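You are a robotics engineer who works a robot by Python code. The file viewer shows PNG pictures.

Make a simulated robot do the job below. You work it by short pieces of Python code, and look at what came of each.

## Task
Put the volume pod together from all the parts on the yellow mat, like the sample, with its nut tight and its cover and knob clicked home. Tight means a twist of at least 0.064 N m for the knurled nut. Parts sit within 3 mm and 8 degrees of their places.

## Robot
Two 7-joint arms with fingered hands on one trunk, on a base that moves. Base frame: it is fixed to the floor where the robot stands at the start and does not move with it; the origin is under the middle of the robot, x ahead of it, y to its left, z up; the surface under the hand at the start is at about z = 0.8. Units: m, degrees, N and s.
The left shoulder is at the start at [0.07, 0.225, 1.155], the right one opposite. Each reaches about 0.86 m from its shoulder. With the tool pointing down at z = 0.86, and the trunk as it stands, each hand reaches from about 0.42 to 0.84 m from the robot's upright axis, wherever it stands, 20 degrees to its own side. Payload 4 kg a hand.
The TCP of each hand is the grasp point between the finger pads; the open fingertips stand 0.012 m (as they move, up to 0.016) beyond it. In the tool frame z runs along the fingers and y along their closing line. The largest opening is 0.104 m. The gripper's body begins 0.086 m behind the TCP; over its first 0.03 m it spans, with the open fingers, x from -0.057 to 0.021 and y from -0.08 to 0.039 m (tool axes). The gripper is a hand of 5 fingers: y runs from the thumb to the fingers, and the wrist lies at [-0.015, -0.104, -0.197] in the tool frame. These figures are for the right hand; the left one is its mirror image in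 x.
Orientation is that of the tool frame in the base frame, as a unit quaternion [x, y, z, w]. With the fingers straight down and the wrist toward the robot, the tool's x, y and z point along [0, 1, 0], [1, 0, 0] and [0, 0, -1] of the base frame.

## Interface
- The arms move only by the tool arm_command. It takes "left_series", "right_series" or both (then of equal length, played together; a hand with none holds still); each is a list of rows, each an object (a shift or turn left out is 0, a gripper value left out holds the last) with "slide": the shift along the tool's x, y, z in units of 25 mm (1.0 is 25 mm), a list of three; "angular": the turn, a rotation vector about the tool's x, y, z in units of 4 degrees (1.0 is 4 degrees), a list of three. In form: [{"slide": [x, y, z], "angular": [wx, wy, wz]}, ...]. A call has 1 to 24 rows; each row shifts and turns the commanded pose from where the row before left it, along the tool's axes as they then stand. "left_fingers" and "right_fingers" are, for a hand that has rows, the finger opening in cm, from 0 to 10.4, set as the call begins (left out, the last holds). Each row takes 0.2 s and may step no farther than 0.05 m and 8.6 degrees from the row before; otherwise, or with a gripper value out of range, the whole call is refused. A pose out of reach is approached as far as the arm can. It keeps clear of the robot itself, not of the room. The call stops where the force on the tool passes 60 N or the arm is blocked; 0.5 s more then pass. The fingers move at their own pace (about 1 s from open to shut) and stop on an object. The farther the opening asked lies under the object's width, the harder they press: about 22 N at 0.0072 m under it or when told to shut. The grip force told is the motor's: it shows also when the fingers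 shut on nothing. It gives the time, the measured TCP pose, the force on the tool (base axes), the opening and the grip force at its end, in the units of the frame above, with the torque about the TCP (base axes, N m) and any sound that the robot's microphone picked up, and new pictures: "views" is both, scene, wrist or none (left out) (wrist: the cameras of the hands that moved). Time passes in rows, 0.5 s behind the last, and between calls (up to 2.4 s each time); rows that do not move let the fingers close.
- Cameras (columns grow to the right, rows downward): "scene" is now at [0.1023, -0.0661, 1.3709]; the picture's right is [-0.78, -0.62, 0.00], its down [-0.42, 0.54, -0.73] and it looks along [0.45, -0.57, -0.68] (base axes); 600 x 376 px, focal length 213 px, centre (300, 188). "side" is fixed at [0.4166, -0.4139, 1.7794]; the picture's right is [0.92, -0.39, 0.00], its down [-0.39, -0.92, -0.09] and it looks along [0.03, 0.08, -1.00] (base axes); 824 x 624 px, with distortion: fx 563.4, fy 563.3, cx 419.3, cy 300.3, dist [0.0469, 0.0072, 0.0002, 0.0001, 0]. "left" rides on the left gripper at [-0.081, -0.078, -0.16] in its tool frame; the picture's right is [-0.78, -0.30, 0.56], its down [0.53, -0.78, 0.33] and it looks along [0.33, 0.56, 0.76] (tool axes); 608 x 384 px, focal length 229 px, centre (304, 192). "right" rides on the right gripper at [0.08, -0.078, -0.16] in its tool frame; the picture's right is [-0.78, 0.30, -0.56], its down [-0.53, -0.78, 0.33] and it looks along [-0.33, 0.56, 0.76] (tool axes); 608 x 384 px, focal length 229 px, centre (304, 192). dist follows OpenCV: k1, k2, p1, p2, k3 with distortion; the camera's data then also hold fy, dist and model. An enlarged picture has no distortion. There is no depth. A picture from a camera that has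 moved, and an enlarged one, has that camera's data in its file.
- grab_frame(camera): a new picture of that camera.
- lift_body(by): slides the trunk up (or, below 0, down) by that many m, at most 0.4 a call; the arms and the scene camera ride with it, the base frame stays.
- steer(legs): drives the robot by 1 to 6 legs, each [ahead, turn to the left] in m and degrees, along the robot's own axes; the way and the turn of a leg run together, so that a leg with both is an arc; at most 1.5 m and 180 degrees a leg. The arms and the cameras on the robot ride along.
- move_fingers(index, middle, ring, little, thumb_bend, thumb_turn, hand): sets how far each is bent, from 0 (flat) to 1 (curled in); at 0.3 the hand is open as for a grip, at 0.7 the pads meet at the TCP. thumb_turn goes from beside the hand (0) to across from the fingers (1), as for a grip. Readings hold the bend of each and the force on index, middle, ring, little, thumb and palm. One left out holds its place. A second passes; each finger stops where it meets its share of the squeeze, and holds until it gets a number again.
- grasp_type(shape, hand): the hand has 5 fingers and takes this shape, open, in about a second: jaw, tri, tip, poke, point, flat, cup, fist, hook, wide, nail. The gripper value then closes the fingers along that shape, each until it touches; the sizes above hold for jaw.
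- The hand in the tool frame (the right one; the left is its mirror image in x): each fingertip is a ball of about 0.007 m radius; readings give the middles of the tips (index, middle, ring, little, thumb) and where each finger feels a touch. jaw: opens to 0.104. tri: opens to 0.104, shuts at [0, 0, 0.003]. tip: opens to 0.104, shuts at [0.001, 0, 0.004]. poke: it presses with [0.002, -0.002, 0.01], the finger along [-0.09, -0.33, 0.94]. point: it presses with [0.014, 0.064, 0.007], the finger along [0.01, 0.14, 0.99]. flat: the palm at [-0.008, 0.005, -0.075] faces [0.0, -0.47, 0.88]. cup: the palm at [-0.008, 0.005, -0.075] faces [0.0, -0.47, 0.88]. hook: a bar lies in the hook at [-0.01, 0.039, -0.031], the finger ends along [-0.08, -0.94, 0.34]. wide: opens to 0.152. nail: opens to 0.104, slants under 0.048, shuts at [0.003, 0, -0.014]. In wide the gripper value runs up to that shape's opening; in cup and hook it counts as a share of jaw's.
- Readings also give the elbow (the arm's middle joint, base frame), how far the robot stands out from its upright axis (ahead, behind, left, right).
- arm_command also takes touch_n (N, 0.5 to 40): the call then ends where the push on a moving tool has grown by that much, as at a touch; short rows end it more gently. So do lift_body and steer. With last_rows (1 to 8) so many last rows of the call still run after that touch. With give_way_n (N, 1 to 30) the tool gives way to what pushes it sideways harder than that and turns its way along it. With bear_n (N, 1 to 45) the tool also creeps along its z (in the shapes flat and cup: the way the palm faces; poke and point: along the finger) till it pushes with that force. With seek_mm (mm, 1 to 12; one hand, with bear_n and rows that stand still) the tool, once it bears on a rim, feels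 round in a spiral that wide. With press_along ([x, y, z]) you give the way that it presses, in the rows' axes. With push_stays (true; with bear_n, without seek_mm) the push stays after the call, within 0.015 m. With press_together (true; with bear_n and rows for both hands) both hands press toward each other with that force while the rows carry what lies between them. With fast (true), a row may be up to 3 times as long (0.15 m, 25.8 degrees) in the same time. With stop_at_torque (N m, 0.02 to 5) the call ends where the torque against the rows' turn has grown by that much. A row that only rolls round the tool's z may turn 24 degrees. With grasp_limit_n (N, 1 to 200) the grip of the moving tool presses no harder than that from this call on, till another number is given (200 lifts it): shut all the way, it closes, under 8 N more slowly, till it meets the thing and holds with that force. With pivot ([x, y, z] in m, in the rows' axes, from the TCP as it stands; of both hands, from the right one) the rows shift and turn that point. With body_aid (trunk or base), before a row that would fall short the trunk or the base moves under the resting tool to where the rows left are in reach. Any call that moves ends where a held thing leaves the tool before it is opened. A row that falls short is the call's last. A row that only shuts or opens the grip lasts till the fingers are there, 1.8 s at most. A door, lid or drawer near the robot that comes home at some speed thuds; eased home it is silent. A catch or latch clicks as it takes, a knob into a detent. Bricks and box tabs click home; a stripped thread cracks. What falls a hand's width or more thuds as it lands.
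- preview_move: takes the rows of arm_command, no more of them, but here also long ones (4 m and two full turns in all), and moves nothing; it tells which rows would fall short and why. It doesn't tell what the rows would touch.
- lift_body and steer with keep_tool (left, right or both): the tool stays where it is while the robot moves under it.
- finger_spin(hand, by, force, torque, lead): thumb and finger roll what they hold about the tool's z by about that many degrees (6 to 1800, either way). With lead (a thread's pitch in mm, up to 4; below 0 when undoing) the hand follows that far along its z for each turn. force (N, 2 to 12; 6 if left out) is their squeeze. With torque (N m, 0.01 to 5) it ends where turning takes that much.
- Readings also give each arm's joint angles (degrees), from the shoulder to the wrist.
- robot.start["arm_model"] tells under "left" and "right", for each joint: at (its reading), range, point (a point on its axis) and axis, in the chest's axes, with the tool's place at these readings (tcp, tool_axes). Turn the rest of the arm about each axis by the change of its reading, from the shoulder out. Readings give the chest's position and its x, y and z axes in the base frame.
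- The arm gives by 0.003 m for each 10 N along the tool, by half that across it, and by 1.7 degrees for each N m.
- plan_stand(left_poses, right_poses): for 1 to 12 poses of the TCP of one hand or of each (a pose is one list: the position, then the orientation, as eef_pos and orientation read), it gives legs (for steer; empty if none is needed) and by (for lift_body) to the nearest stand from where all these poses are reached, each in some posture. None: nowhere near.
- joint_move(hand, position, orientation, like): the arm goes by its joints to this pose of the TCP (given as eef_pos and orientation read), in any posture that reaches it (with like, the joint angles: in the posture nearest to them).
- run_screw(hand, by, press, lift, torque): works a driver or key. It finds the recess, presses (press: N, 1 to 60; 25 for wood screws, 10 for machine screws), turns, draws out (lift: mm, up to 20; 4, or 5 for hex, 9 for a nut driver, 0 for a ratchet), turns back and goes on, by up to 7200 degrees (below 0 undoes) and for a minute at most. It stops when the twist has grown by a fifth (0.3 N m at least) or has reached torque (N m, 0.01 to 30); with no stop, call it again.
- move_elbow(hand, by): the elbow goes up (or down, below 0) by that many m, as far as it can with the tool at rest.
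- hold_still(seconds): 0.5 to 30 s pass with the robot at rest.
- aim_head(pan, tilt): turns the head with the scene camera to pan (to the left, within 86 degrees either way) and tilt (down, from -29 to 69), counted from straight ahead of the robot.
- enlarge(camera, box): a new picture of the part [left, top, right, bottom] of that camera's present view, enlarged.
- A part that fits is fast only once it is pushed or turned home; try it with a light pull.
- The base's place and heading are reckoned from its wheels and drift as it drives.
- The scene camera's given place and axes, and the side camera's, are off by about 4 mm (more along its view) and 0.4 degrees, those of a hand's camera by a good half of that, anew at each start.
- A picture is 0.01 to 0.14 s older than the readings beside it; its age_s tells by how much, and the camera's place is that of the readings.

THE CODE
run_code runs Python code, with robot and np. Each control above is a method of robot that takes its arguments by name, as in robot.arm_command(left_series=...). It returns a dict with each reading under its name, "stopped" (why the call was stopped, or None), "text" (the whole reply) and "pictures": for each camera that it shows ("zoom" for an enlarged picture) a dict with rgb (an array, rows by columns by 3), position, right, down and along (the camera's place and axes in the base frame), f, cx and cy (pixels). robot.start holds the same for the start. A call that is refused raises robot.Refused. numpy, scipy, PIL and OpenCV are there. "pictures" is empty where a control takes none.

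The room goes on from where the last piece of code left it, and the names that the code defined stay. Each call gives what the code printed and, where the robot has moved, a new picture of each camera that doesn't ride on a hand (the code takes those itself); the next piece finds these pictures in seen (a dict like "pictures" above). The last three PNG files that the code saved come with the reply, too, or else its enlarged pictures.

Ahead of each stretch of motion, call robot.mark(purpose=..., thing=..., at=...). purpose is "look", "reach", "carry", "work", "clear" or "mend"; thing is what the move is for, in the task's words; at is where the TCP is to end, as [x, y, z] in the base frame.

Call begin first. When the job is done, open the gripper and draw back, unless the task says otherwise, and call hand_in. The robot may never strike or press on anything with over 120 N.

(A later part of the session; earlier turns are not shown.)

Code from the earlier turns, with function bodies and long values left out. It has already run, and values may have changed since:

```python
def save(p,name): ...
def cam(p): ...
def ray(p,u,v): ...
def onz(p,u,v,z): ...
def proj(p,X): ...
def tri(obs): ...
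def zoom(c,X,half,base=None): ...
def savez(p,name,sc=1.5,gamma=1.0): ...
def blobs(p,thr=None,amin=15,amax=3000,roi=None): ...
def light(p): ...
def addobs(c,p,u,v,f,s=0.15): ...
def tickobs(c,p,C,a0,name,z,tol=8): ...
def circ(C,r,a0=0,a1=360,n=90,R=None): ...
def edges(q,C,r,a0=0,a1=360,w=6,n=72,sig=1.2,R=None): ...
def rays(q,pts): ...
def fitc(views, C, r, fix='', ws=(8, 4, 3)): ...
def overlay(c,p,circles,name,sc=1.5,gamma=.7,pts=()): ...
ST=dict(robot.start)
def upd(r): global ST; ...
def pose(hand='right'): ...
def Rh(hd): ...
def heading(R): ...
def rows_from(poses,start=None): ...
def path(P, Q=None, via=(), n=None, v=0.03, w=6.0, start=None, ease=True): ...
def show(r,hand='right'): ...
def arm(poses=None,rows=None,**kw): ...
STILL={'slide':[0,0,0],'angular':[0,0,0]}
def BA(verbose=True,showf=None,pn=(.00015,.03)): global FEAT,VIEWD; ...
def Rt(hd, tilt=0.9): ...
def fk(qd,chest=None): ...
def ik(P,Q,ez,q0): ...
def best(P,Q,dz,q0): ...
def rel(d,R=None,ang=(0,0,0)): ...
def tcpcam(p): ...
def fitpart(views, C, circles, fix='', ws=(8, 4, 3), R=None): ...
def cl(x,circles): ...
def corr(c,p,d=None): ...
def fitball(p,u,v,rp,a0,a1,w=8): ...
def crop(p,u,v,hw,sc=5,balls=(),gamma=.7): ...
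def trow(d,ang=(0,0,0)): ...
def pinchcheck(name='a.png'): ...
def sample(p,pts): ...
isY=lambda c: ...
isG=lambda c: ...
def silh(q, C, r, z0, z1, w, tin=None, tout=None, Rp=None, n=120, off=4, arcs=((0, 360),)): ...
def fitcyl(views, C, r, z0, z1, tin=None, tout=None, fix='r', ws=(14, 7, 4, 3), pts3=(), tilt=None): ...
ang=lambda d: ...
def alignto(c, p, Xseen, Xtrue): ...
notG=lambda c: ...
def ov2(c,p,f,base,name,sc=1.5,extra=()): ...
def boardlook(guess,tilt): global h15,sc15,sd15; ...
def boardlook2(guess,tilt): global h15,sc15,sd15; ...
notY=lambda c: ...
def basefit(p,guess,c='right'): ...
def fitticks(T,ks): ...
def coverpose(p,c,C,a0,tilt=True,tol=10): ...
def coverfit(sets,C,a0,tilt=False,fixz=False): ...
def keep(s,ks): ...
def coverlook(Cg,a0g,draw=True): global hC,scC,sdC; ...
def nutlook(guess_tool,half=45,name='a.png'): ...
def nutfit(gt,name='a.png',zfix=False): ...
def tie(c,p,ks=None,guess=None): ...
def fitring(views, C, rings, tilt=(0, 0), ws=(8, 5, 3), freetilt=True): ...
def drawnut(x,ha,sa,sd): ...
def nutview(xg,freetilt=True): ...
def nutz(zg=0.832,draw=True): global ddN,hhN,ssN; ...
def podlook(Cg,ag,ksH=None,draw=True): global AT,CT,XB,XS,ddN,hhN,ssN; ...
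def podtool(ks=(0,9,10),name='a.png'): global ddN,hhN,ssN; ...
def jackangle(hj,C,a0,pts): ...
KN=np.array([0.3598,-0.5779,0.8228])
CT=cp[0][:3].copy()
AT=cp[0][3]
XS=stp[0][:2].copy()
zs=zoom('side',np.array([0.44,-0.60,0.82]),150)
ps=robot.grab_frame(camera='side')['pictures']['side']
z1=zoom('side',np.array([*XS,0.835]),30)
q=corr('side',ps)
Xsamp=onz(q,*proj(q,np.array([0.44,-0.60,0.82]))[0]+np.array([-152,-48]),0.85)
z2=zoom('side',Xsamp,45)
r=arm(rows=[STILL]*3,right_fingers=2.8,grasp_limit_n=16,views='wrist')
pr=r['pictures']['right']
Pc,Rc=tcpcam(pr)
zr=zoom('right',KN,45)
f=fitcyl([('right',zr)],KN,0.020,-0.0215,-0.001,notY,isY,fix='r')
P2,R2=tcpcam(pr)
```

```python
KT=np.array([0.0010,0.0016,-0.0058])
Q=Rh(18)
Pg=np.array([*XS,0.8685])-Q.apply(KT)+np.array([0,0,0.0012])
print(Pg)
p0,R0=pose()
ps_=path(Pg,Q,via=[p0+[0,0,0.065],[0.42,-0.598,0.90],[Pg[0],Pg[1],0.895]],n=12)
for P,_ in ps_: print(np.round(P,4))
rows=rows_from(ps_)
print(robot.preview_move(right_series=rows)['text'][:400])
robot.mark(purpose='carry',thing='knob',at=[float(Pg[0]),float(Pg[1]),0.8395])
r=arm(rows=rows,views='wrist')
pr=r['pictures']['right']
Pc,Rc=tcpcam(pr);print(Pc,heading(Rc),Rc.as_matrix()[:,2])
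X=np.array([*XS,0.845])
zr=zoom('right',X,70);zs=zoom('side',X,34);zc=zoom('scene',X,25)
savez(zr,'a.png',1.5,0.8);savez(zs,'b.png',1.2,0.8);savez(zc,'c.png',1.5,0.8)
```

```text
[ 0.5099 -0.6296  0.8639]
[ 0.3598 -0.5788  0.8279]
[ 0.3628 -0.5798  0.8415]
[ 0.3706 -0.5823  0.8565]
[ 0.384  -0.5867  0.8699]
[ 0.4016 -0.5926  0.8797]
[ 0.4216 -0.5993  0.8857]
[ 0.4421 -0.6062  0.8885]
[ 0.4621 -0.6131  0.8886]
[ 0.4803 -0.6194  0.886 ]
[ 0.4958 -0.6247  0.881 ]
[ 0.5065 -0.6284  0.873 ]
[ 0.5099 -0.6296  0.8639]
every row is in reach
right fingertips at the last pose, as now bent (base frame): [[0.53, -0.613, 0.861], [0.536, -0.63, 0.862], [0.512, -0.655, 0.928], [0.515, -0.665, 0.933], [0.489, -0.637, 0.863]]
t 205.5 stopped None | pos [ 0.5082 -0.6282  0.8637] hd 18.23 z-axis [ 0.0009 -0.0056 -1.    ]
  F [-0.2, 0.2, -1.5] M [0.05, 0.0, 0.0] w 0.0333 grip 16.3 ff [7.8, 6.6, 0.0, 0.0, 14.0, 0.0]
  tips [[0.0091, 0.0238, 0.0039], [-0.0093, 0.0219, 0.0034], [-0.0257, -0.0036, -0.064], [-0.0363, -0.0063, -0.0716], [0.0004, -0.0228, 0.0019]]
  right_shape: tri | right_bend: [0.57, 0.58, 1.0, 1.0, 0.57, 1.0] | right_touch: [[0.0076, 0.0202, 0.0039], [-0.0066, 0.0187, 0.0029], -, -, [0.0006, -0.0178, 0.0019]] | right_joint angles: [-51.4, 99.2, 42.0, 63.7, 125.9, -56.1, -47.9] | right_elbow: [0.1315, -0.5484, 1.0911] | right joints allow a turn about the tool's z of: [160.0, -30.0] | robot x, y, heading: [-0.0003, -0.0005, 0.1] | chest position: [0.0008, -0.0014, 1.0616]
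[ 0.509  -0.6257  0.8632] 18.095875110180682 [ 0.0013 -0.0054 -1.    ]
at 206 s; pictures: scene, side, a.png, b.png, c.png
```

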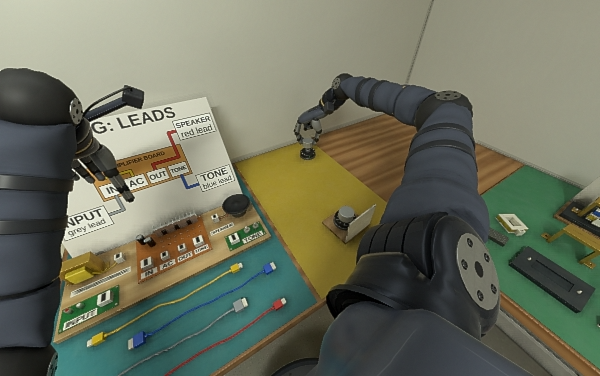

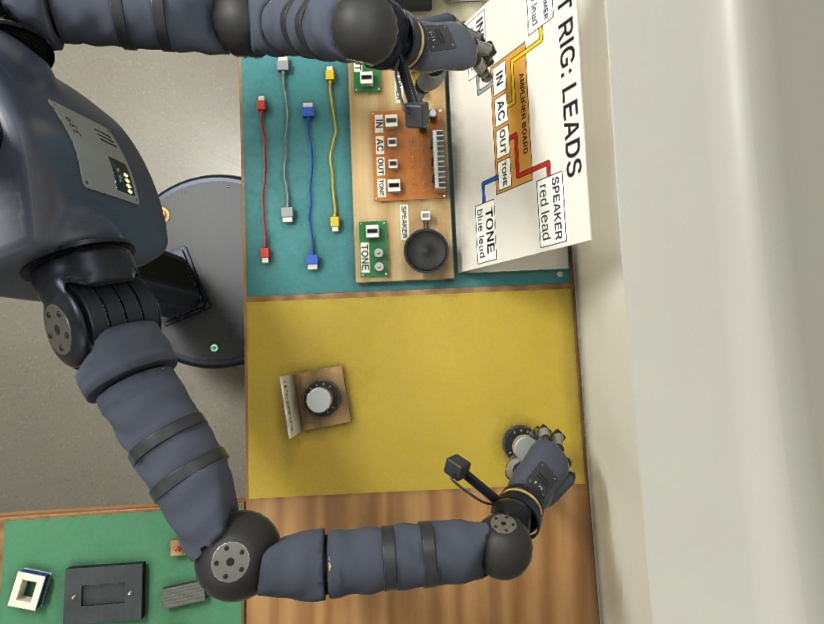

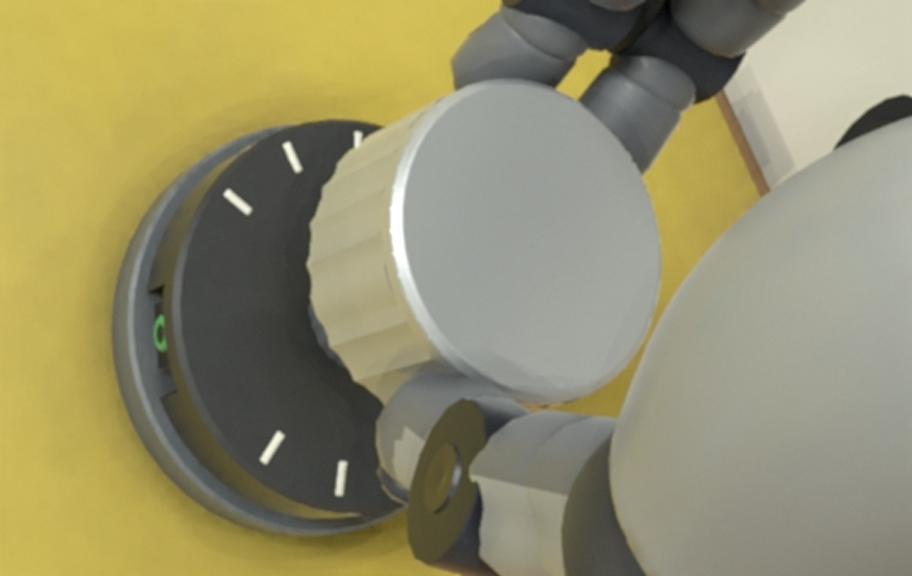

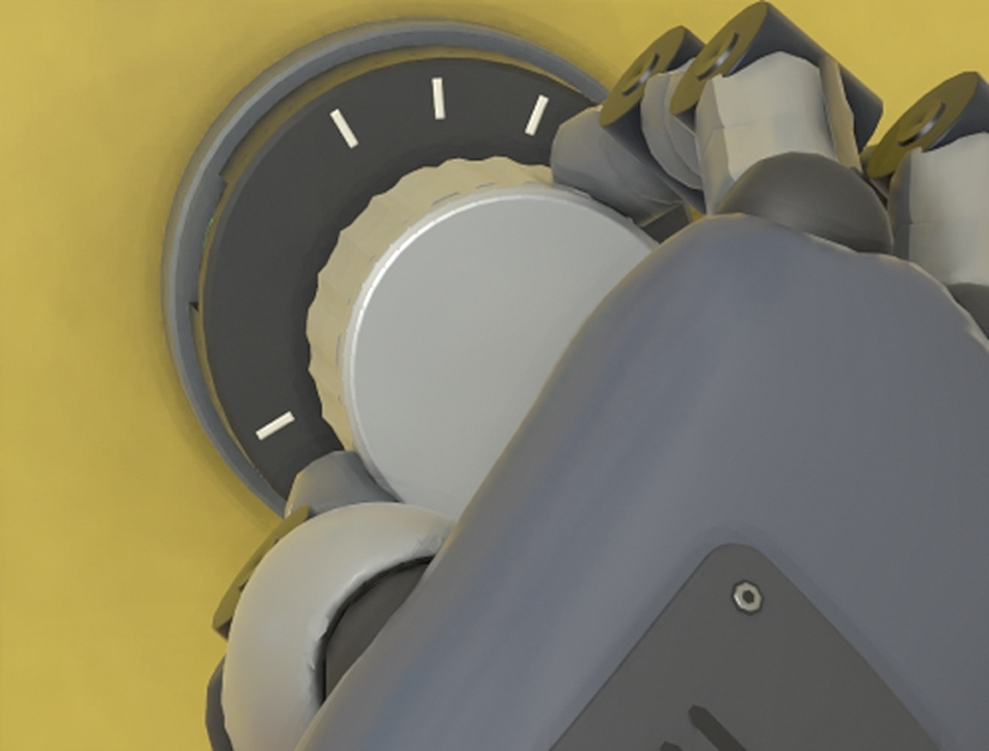

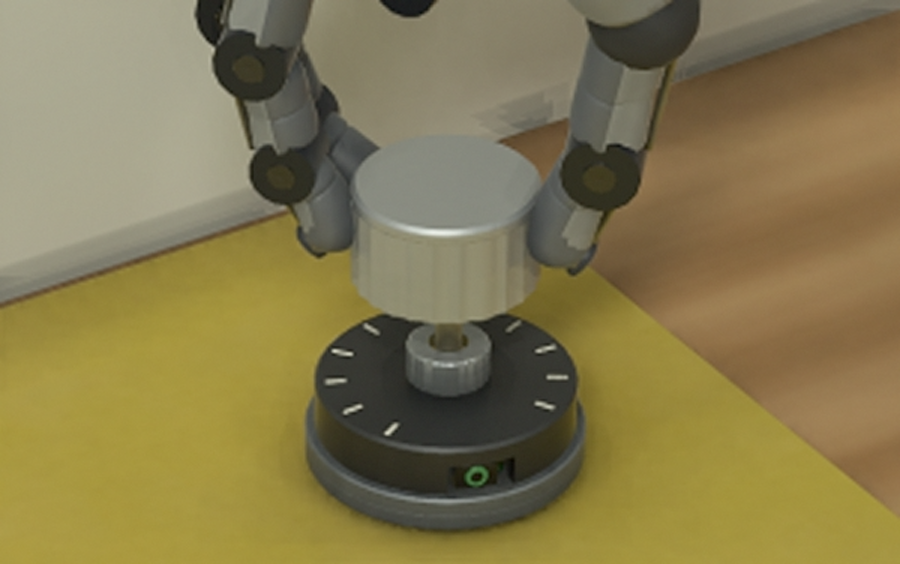

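```python
for c,p in [('right',zr),('side',zs),('scene',zc)]:
    s=coverpose(p,c,CT,AT);print(c,[(int(kk),np.round(u,0).tolist()) for u,kk in zip(s[1],s[2])])
```

```text
right [(8, [238.0, 92.0]), (9, [195.0, 105.0]), (10, [158.0, 135.0]), (0, [181.0, 298.0]), (1, [227.0, 319.0])]
side [(9, [365.0, 82.0]), (8, [447.0, 96.0]), (10, [287.0, 107.0]), (0, [229.0, 355.0])]
scene [(6, [247.0, 219.0]), (2, [364.0, 233.0]), (7, [228.0, 235.0]), (1, [371.0, 252.0]), (8, [224.0, 254.0]), (0, [363.0, 270.0]), (9, [235.0, 273.0]), (10, [261.0, 286.0])]
at 206 s; pictures: none, as the robot has not moved
```

```python
qr,fr=tie('right',zr,[0,1,9,10]);qs,fs=tie('side',zs,[0,8,9,10]);qc,fc=tie('scene',zc,[0,1,2,6,7,8,9,10])
print(fr,fs,fc,sep='\n')
K0=Pc+Rc.apply(KT);print('pred',K0)
isK=lambda a:np.ones(len(a),bool)
for nm,V in [('right',[('right',qr)]),('scene+side',[('scene',qc),('side',qs)]),('all',[('right',qr),('scene',qc),('side',qs)])]:
    f=fitcyl(V,K0,0.020,-0.0215,-0.001,fix='r',ws=(12,7,4,3));print(nm,f)
fa=f[0]
ov2('right',qr,np.r_[fa[:3],0.019,0,0],[[*CT,0.028]],'a.png',extra=[(0.02,-0.022)])
ov2('side',qs,np.r_[fa[:3],0.019,0,0],[[*CT,0.028]],'b.png',1.2,extra=[(0.02,-0.022)])
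ov2('scene',qc,np.r_[fa[:3],0.019,0,0],[[*CT,0.028],[*XS,0.8293,0.009]],'c.png',2,extra=[(0.02,-0.022)])
```

```text
(array([  0.5106,  -0.626 ,   0.8203, 187.7484,   0.    ,   0.    ]), 0.004, [[0, 1, 9, 10]])
(array([  0.5111,  -0.6274,   0.8213, 187.7369,   0.    ,   0.    ]), 0.009, [[0, 8, 9, 10]])
(array([  0.5113,  -0.6275,   0.8213, 187.8505,   0.    ,   0.    ]), 0.032, [[0, 1, 2, 6, 7, 8, 9, 10]])
pred [ 0.5102 -0.6242  0.869 ]
right (array([ 0.5103, -0.6255,  0.8703,  0.02  ,  0.    ,  0.    ]), 0.079, 111)
scene+side (array([ 0.5107, -0.6257,  0.8696,  0.02  ,  0.    ,  0.    ]), 0.163, 162)
all (array([ 0.5106, -0.6257,  0.8697,  0.02  ,  0.    ,  0.    ]), 0.152, 280)
at 206 s; pictures: a.png, b.png, c.png
```

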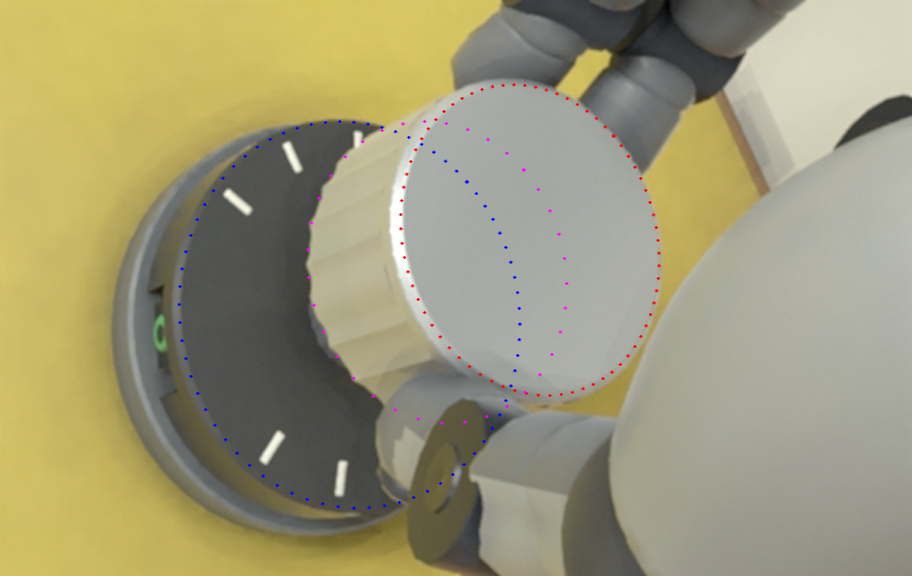

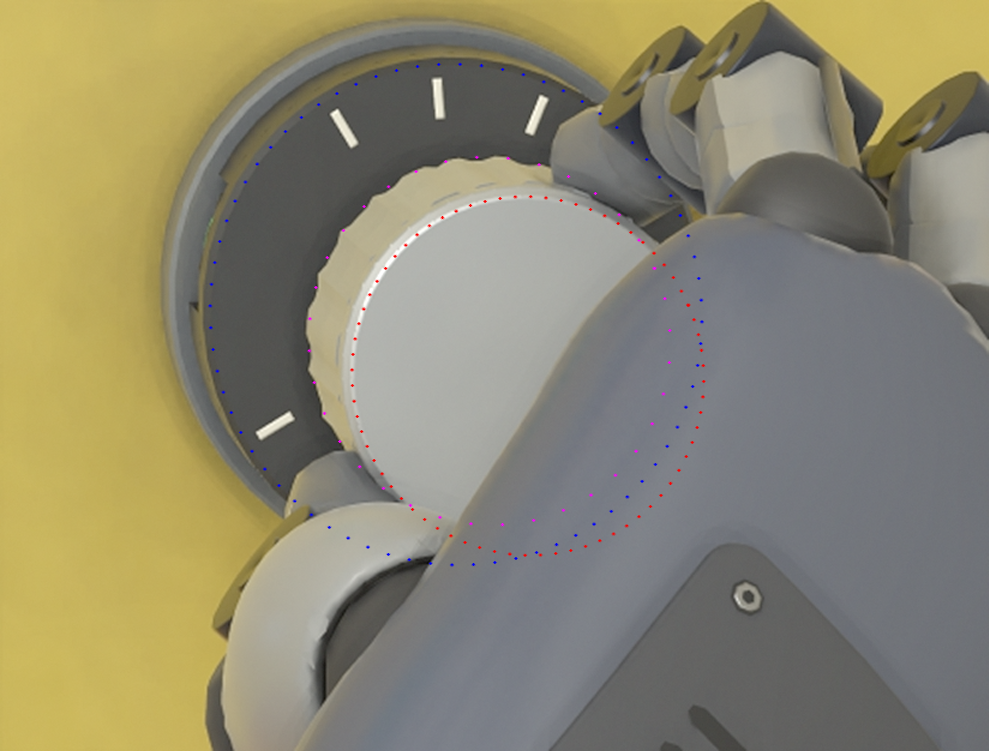

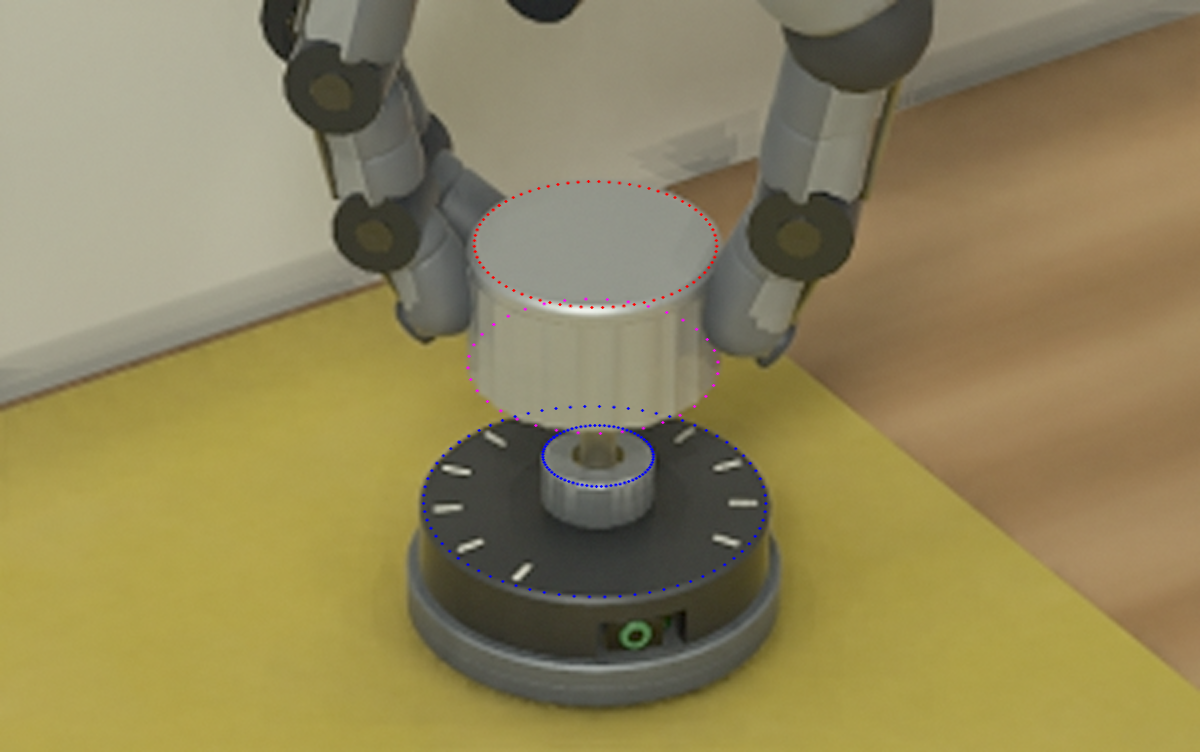

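```python
print(fitcyl([('right',qr),('scene',qc),('side',qs)],fa[:3],0.020,-0.0215,-0.001,fix='r',ws=(5,3),tilt=(0,0)))
def knobmeas(K0,ksr=(0,1,9,10),kss=(0,9,10),ksc=(0,1,2,7,8,9,10),save=True):
    global zr,zs,zc,qr,qs,qc
    X=np.array([*XS,0.84])
    zr=zoom('right',X,70);zs=zoom('side',X,34);zc=zoom('scene',X,25)
    V=[]
    for c,p,ks in [('right',zr,ksr),('scene',zc,ksc),('side',zs,kss)]:
        if not ks: continue
        q,f=tie(c,p,list(ks));print(c,np.round(f[0][:4],4),f[1:]);V.append((c,q))
    for v in V:
        if v[0]=='right': print('right only',fitcyl([v],K0,0.020,-0.0215,-0.001,fix='r',ws=(12,7,4,3)))
    print('fixed cams',fitcyl([v for v in V if v[0]!='right'],K0,0.020,-0.0215,-0.001,fix='r',ws=(12,7,4,3)))
    f=fitcyl(V,K0,0.020,-0.0215,-0.001,fix='r',ws=(12,7,4,3));print('all',f)
    ft=fitcyl(V,f[0][:3],0.020,-0.0215,-0.001,fix='r',ws=(5,3),tilt=(0,0));print('tilt',ft)
    if save:
        for (c,q),n,sc in zip(V,['a.png','c.png','b.png'],[1.5,2,1.2]):
            ov2(c,q,np.r_[f[0][:3],0.019,0,0],[[*CT,0.028]],n,sc,extra=[(0.02,-0.022)])
    return f[0][:3]
r=arm(rows=[rel([0.0003,-0.0012,-0.004]),rel([0.0001,-0.0006,-0.004]),rel([0,0,-0.002])],touch_n=2.5)
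Kn=knobmeas(fa[:3]+[0.0005,-0.0025,-0.010])
print('offset mm',(XS-Kn[:2])*1000)
```

```text
(array([ 0.5101, -0.6252,  0.8701,  0.02  , -0.0283, -0.0234]), 0.124, 282)
t 206.5 stopped None | pos [ 0.5093 -0.6295  0.8544] hd 18.14 z-axis [ 0.0009 -0.0056 -1.    ]
  F [-0.7, 0.7, 0.1] M [0.04, 0.0, 0.0] w 0.0333 grip 16.0 ff [7.7, 6.6, 0.1, 0.1, 14.0, 0.0]
  tips [[0.0091, 0.0238, 0.0039], [-0.0093, 0.0219, 0.0034], [-0.0257, -0.0036, -0.064], [-0.0363, -0.0063, -0.0716], [0.0004, -0.0228, 0.0019]]
  right_shape: tri | right_bend: [0.57, 0.58, 1.0, 1.0, 0.57, 1.0] | right_touch: [[0.0076, 0.0197, 0.004], [-0.0072, 0.0189, 0.0041], -, -, [0.0007, -0.0182, 0.0014]] | right_joint angles: [-51.4, 100.2, 38.6, 62.7, 129.4, -54.2, -50.2] | right_elbow: [0.1363, -0.546, 1.0983] | right joints allow a turn about the tool's z of: [160.0, -20.0] | robot x, y, heading: [-0.0003, -0.0005, 0.1] | chest position: [0.0014, -0.0, 1.0644]
right [  0.5091  -0.628    0.8216 187.7822] (0.004, [[0, 1, 9, 10]])
scene [  0.5116  -0.6275   0.8213 188.0022] (0.026, [[0, 1, 2, 7, 8, 9, 10]])
side [  0.5111  -0.6274   0.8213 187.8165] (0.012, [[0, 9, 10]])
right only (array([ 0.5111, -0.628 ,  0.8608,  0.02  ,  0.    ,  0.    ]), 0.088, 110)
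fixed cams (array([ 0.5113, -0.6281,  0.8605,  0.02  ,  0.    ,  0.    ]), 0.18, 167)
all (array([ 0.5113, -0.6281,  0.8605,  0.02  ,  0.    ,  0.    ]), 0.14, 278)
tilt (array([ 0.5108, -0.6276,  0.8609,  0.02  , -0.0322, -0.0175]), 0.11, 280)
offset mm [-0.2051 -0.0561]
at 207 s; pictures: scene, side, a.png, c.png, b.png
```

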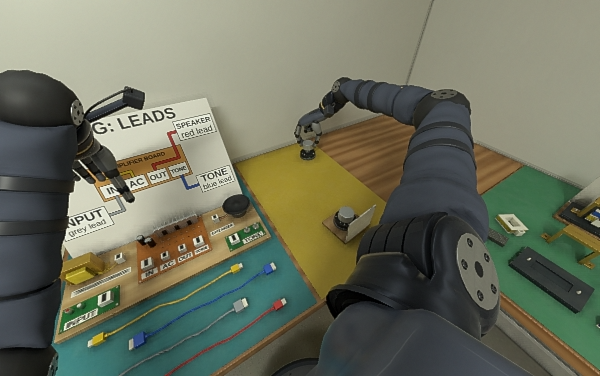

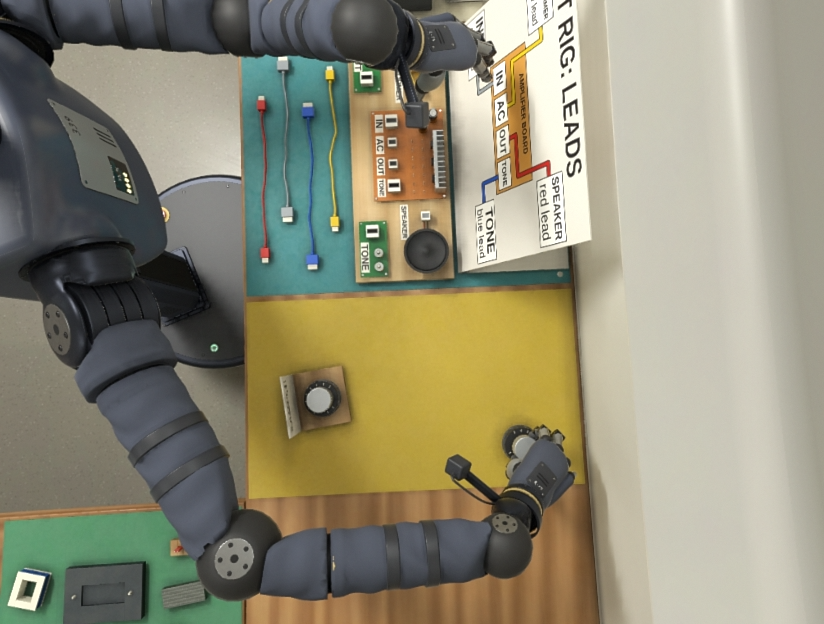

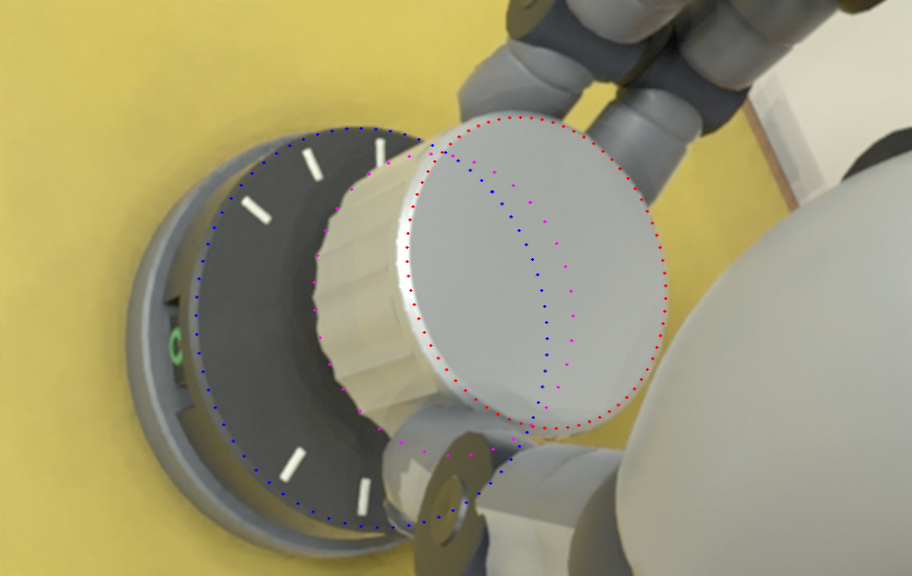

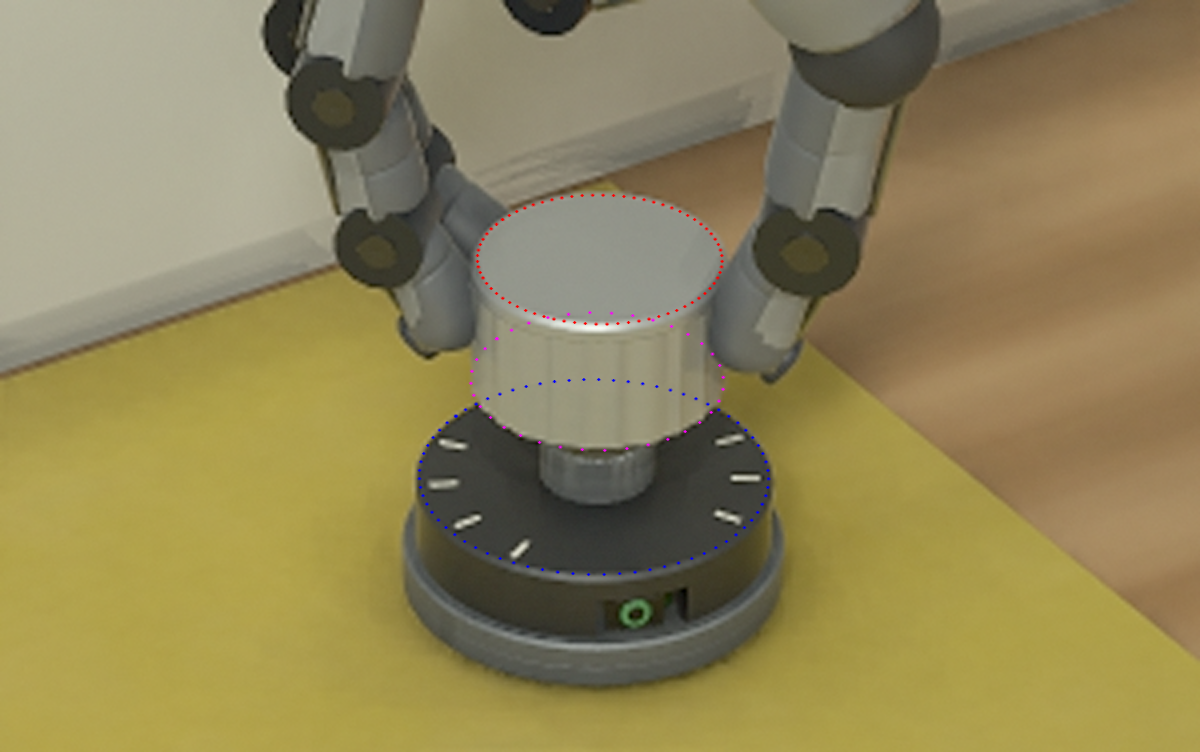

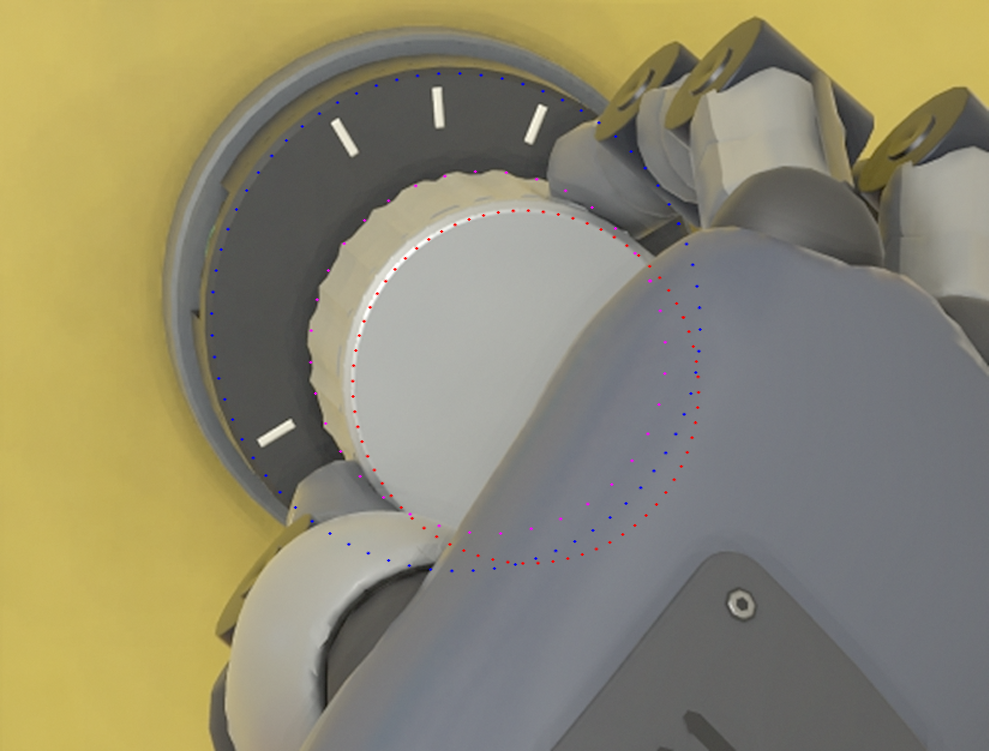

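```python
robot.mark(purpose='work',thing='knob',at=[0.5093,-0.6295,0.8390])
r=arm(rows=[rel([0,0,-0.003])]*3+[rel([0,0,-0.002])]*4,touch_n=3)
print([l for l in r['text'].split('\n') if 'heard' in l or 'stop' in l])
dz=pose()[0][2]-0.8544
Kn2=knobmeas(Kn+[0,0,dz])
print('offset mm',(XS-Kn2[:2])*1000,'top over cover',(Kn2[2]-CT[2])*1000)
```

```text
t 208.3 stopped None | pos [ 0.5108 -0.6303  0.839 ] hd 18.23 z-axis [ 0.0025 -0.0068 -1.    ]
  F [-1.0, 0.8, 1.5] M [0.02, -0.02, 0.0] w 0.0333 grip 15.8 ff [7.8, 6.1, 0.0, 0.0, 14.6, 0.0]
  tips [[0.0091, 0.0238, 0.0039], [-0.0093, 0.0219, 0.0034], [-0.0257, -0.0036, -0.064], [-0.0363, -0.0063, -0.0716], [-0.0003, -0.0224, 0.0033]]
  right_shape: tri | right_bend: [0.57, 0.58, 1.0, 1.0, 0.57, 1.0] | right_touch: [[0.0078, 0.0185, 0.0039], [-0.0065, 0.0193, 0.0034], -, -, [0.0015, -0.0194, 0.0017]] | right_joint angles: [-54.7, 100.8, 38.4, 62.1, 132.5, -51.8, -52.4] | right_elbow: [0.1405, -0.5466, 1.0916] | right joints allow a turn about the tool's z of: [150.0, -20.0] | robot x, y, heading: [-0.0003, -0.0005, 0.1] | chest position: [0.0006, 0.0001, 1.0646]
[]
right [  0.5092  -0.6264   0.8211 187.8173] (0.004, [[0, 9, 10]])
scene [  0.5116  -0.6274   0.8213 188.1439] (0.009, [[0, 8, 9, 10]])
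side [  0.5111  -0.6274   0.8213 187.7751] (0.008, [[0, 9, 10]])
right only (array([ 0.5122, -0.6282,  0.8448,  0.02  ,  0.    ,  0.    ]), 0.088, 110)
fixed cams (array([ 0.5122, -0.6282,  0.8448,  0.02  ,  0.    ,  0.    ]), 0.225, 175)
all (array([ 0.5122, -0.6282,  0.8448,  0.02  ,  0.    ,  0.    ]), 0.144, 288)
tilt (array([ 0.5117, -0.6277,  0.8452,  0.02  , -0.0269, -0.0199]), 0.132, 281)
offset mm [-1.1277  0.0018] top over cover 23.53427419808829
at 208 s; pictures: scene, side, a.png, c.png, b.png
```

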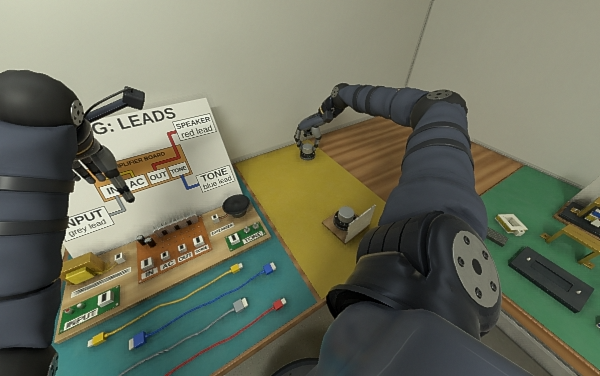

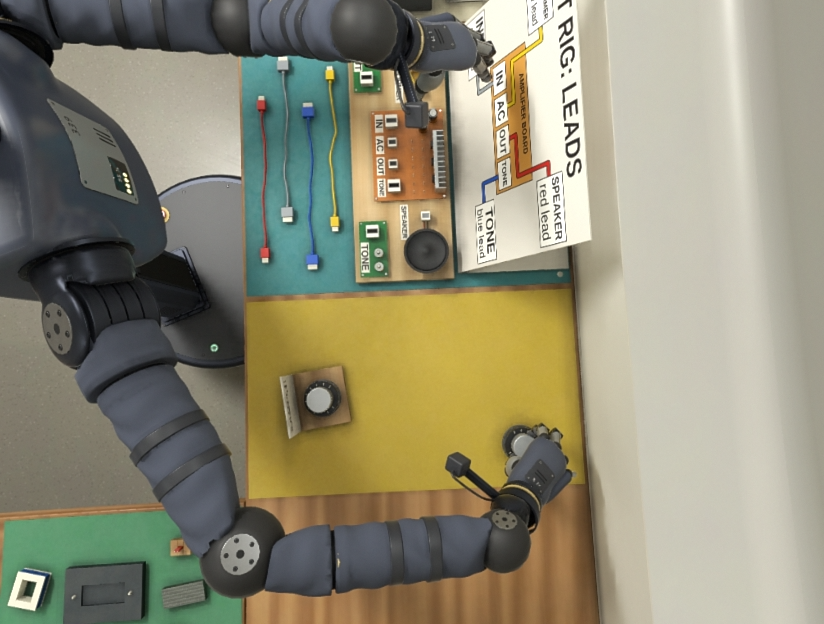

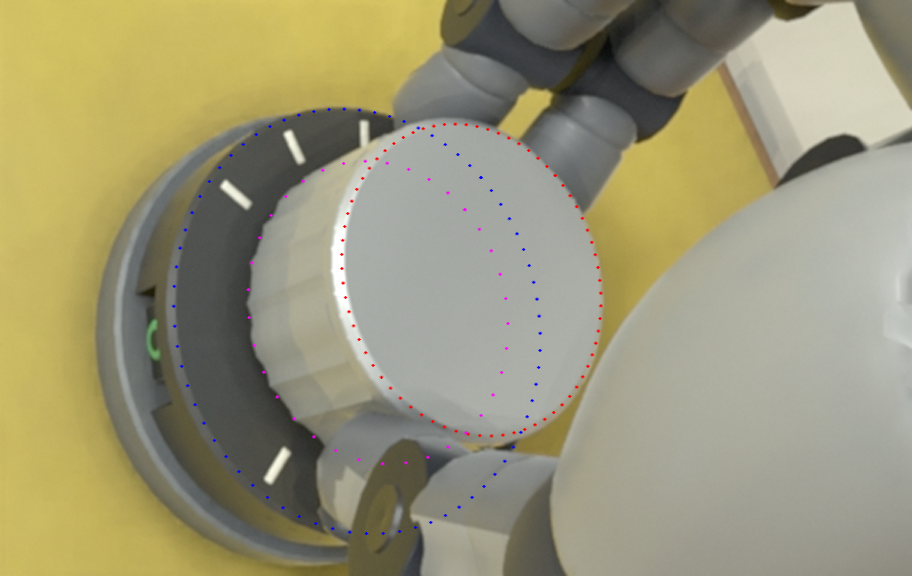

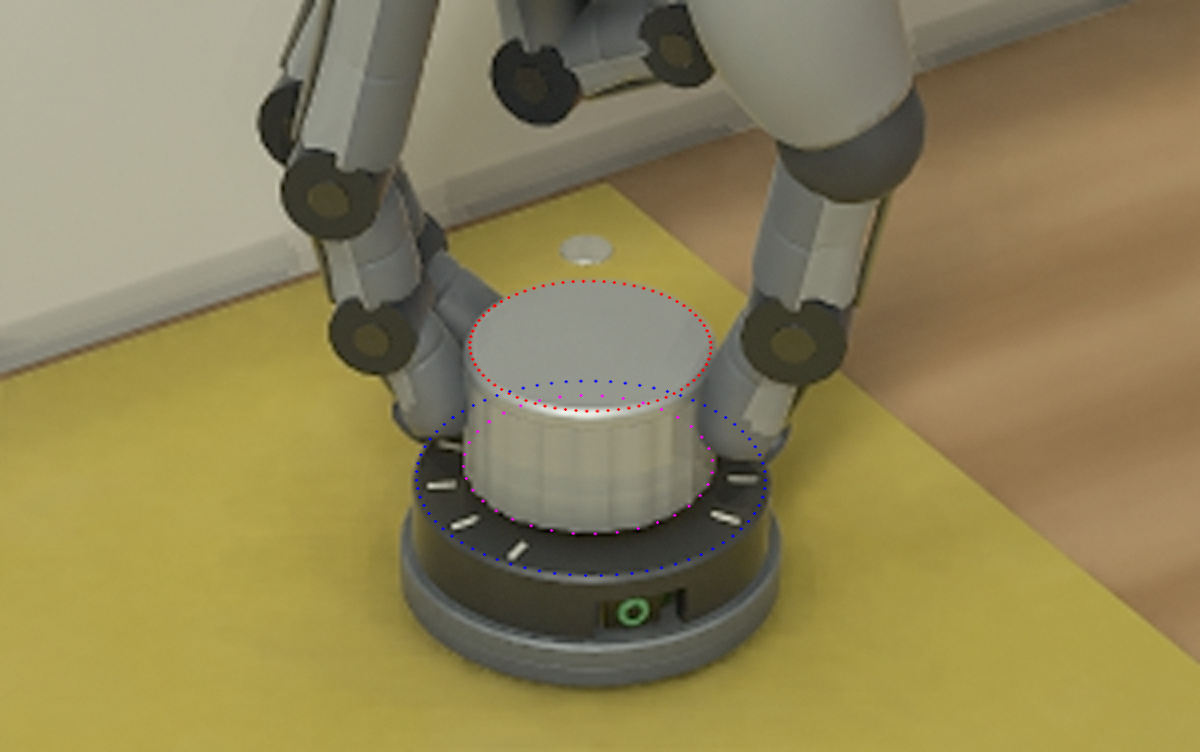

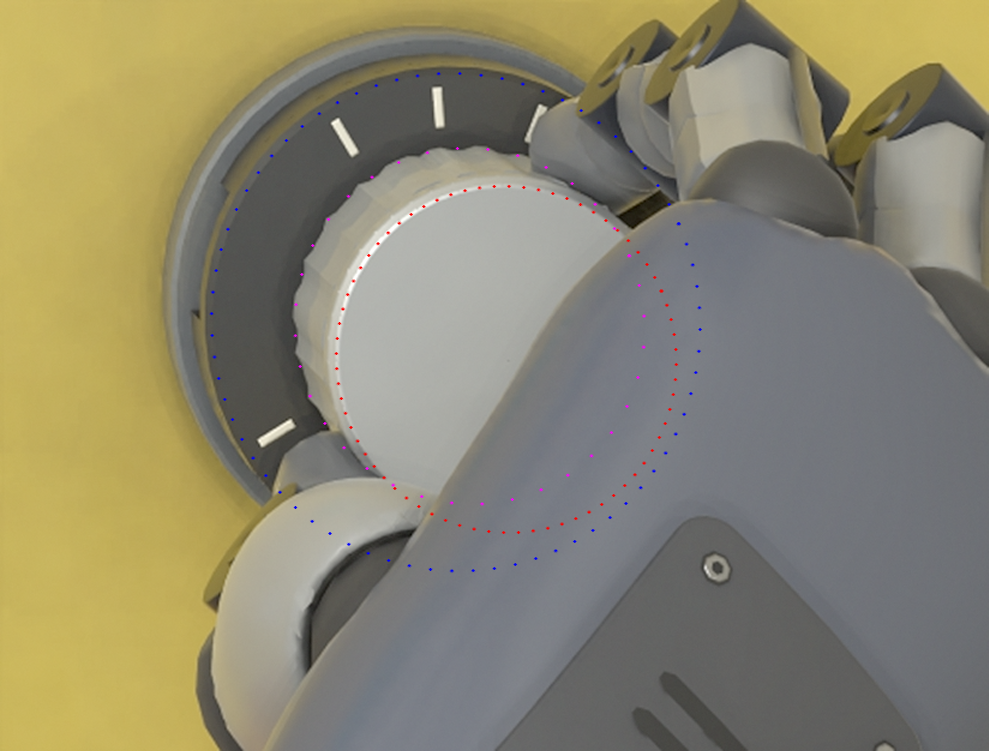

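```python
r=arm(rows=[STILL]*6,bear_n=10)
print([l for l in r['text'].split('\n') if not l.startswith(('left','right_j','right_fing','right_bend','right_touch'))])
Kn3=knobmeas(Kn2,ksc=(0,8,9,10),ksr=(0,9,10))
print('offset mm',(XS-Kn3[:2])*1000,'top over cover',(Kn3[2]-CT[2])*1000)
```

```text
t 210.0 stopped None | pos [ 0.5113 -0.629   0.8356] hd 17.98 z-axis [ 0.0072 -0.0003 -1.    ]
  F [-2.0, -0.4, 9.8] M [0.01, 0.0, 0.02] w 0.0333 grip 15.7 ff [7.7, 5.9, 0.0, 0.1, 15.0, 0.1]
  tips [[0.0091, 0.0233, 0.0034], [-0.0091, 0.0218, 0.0017], [-0.0257, -0.0036, -0.064], [-0.0363, -0.0063, -0.0716], [-0.001, -0.0241, 0.0021]]
  right_mean force: [-1.86, 0.02, 6.6] | right_shape: tri | right_bend: [0.58, 0.59, 1.0, 1.0, 0.58, 1.0] | right_touch: [[0.0082, 0.0192, 0.0032], [-0.0072, 0.0183, 0.0019], -, -, [0.0003, -0.0183, 0.0035]] | right_joint angles: [-56.0, 101.2, 38.7, 61.4, 134.2, -51.3, -53.5] | right_elbow: [0.1421, -0.5456, 1.0925] | right joints allow a turn about the tool's z of: [150.0, -20.0] | robot x, y, heading: [-0.0003, -0.0005, 0.1] | chest position: [-0.0022, 0.0004, 1.0638] | heard: snap
['time: 210.0', 'right_eef_pos: [0.5113, -0.629, 0.8356]', 'right_orientation: [0.588, 0.809, 0.002, 0.003]', 'right_force: [-2.0, -0.4, 9.8]', 'right_mean force: [-1.86, 0.02, 6.6]', 'right_moment: [0.01, 0.0, 0.02]', 'right_gripper_width: 0.0333', 'right_shape: tri', 'right_elbow: [0.1421, -0.5456, 1.0925]', "right joints allow a turn about the tool's z of: [150.0, -20.0]", 'trunk travel left (down, up): [-0.559, 0.381]', 'robot x, y, heading: [-0.0003, -0.0005, 0.1]', 'stands out: [0.679, 0.27, 0.308, 0.735]', 'chest position: [-0.0022, 0.0004, 1.0638]', 'chest axes: [[1.0, -0.0001, 0.0011], [0.0001, 1.0, -0.0009], [-0.0011, 0.0009, 1.0]]', 'head pan, tilt: [-51.6, 43.0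]', 'heard: snap']
right [  0.5096  -0.6263   0.8222 187.8238] (0.003, [[0, 9, 10]])
scene [  0.5115  -0.6272   0.8213 188.09  ] (0.009, [[0, 9, 10]])
side [  0.5111  -0.6274   0.8213 187.7781] (0.01, [[0, 9, 10]])
right only (array([ 0.5121, -0.6281,  0.8432,  0.02  ,  0.    ,  0.    ]), 0.08, 108)
fixed cams (array([ 0.5118, -0.6282,  0.8435,  0.02  ,  0.    ,  0.    ]), 0.196, 175)
all (array([ 0.5118, -0.628 ,  0.8435,  0.02  ,  0.    ,  0.    ]), 0.165, 285)
tilt (array([ 0.5113, -0.6276,  0.8439,  0.02  , -0.0308, -0.0227]), 0.148, 277)
offset mm [-0.7416 -0.1383] top over cover 22.24994819705217
at 210 s; pictures: scene, side, a.png, c.png, b.png
```

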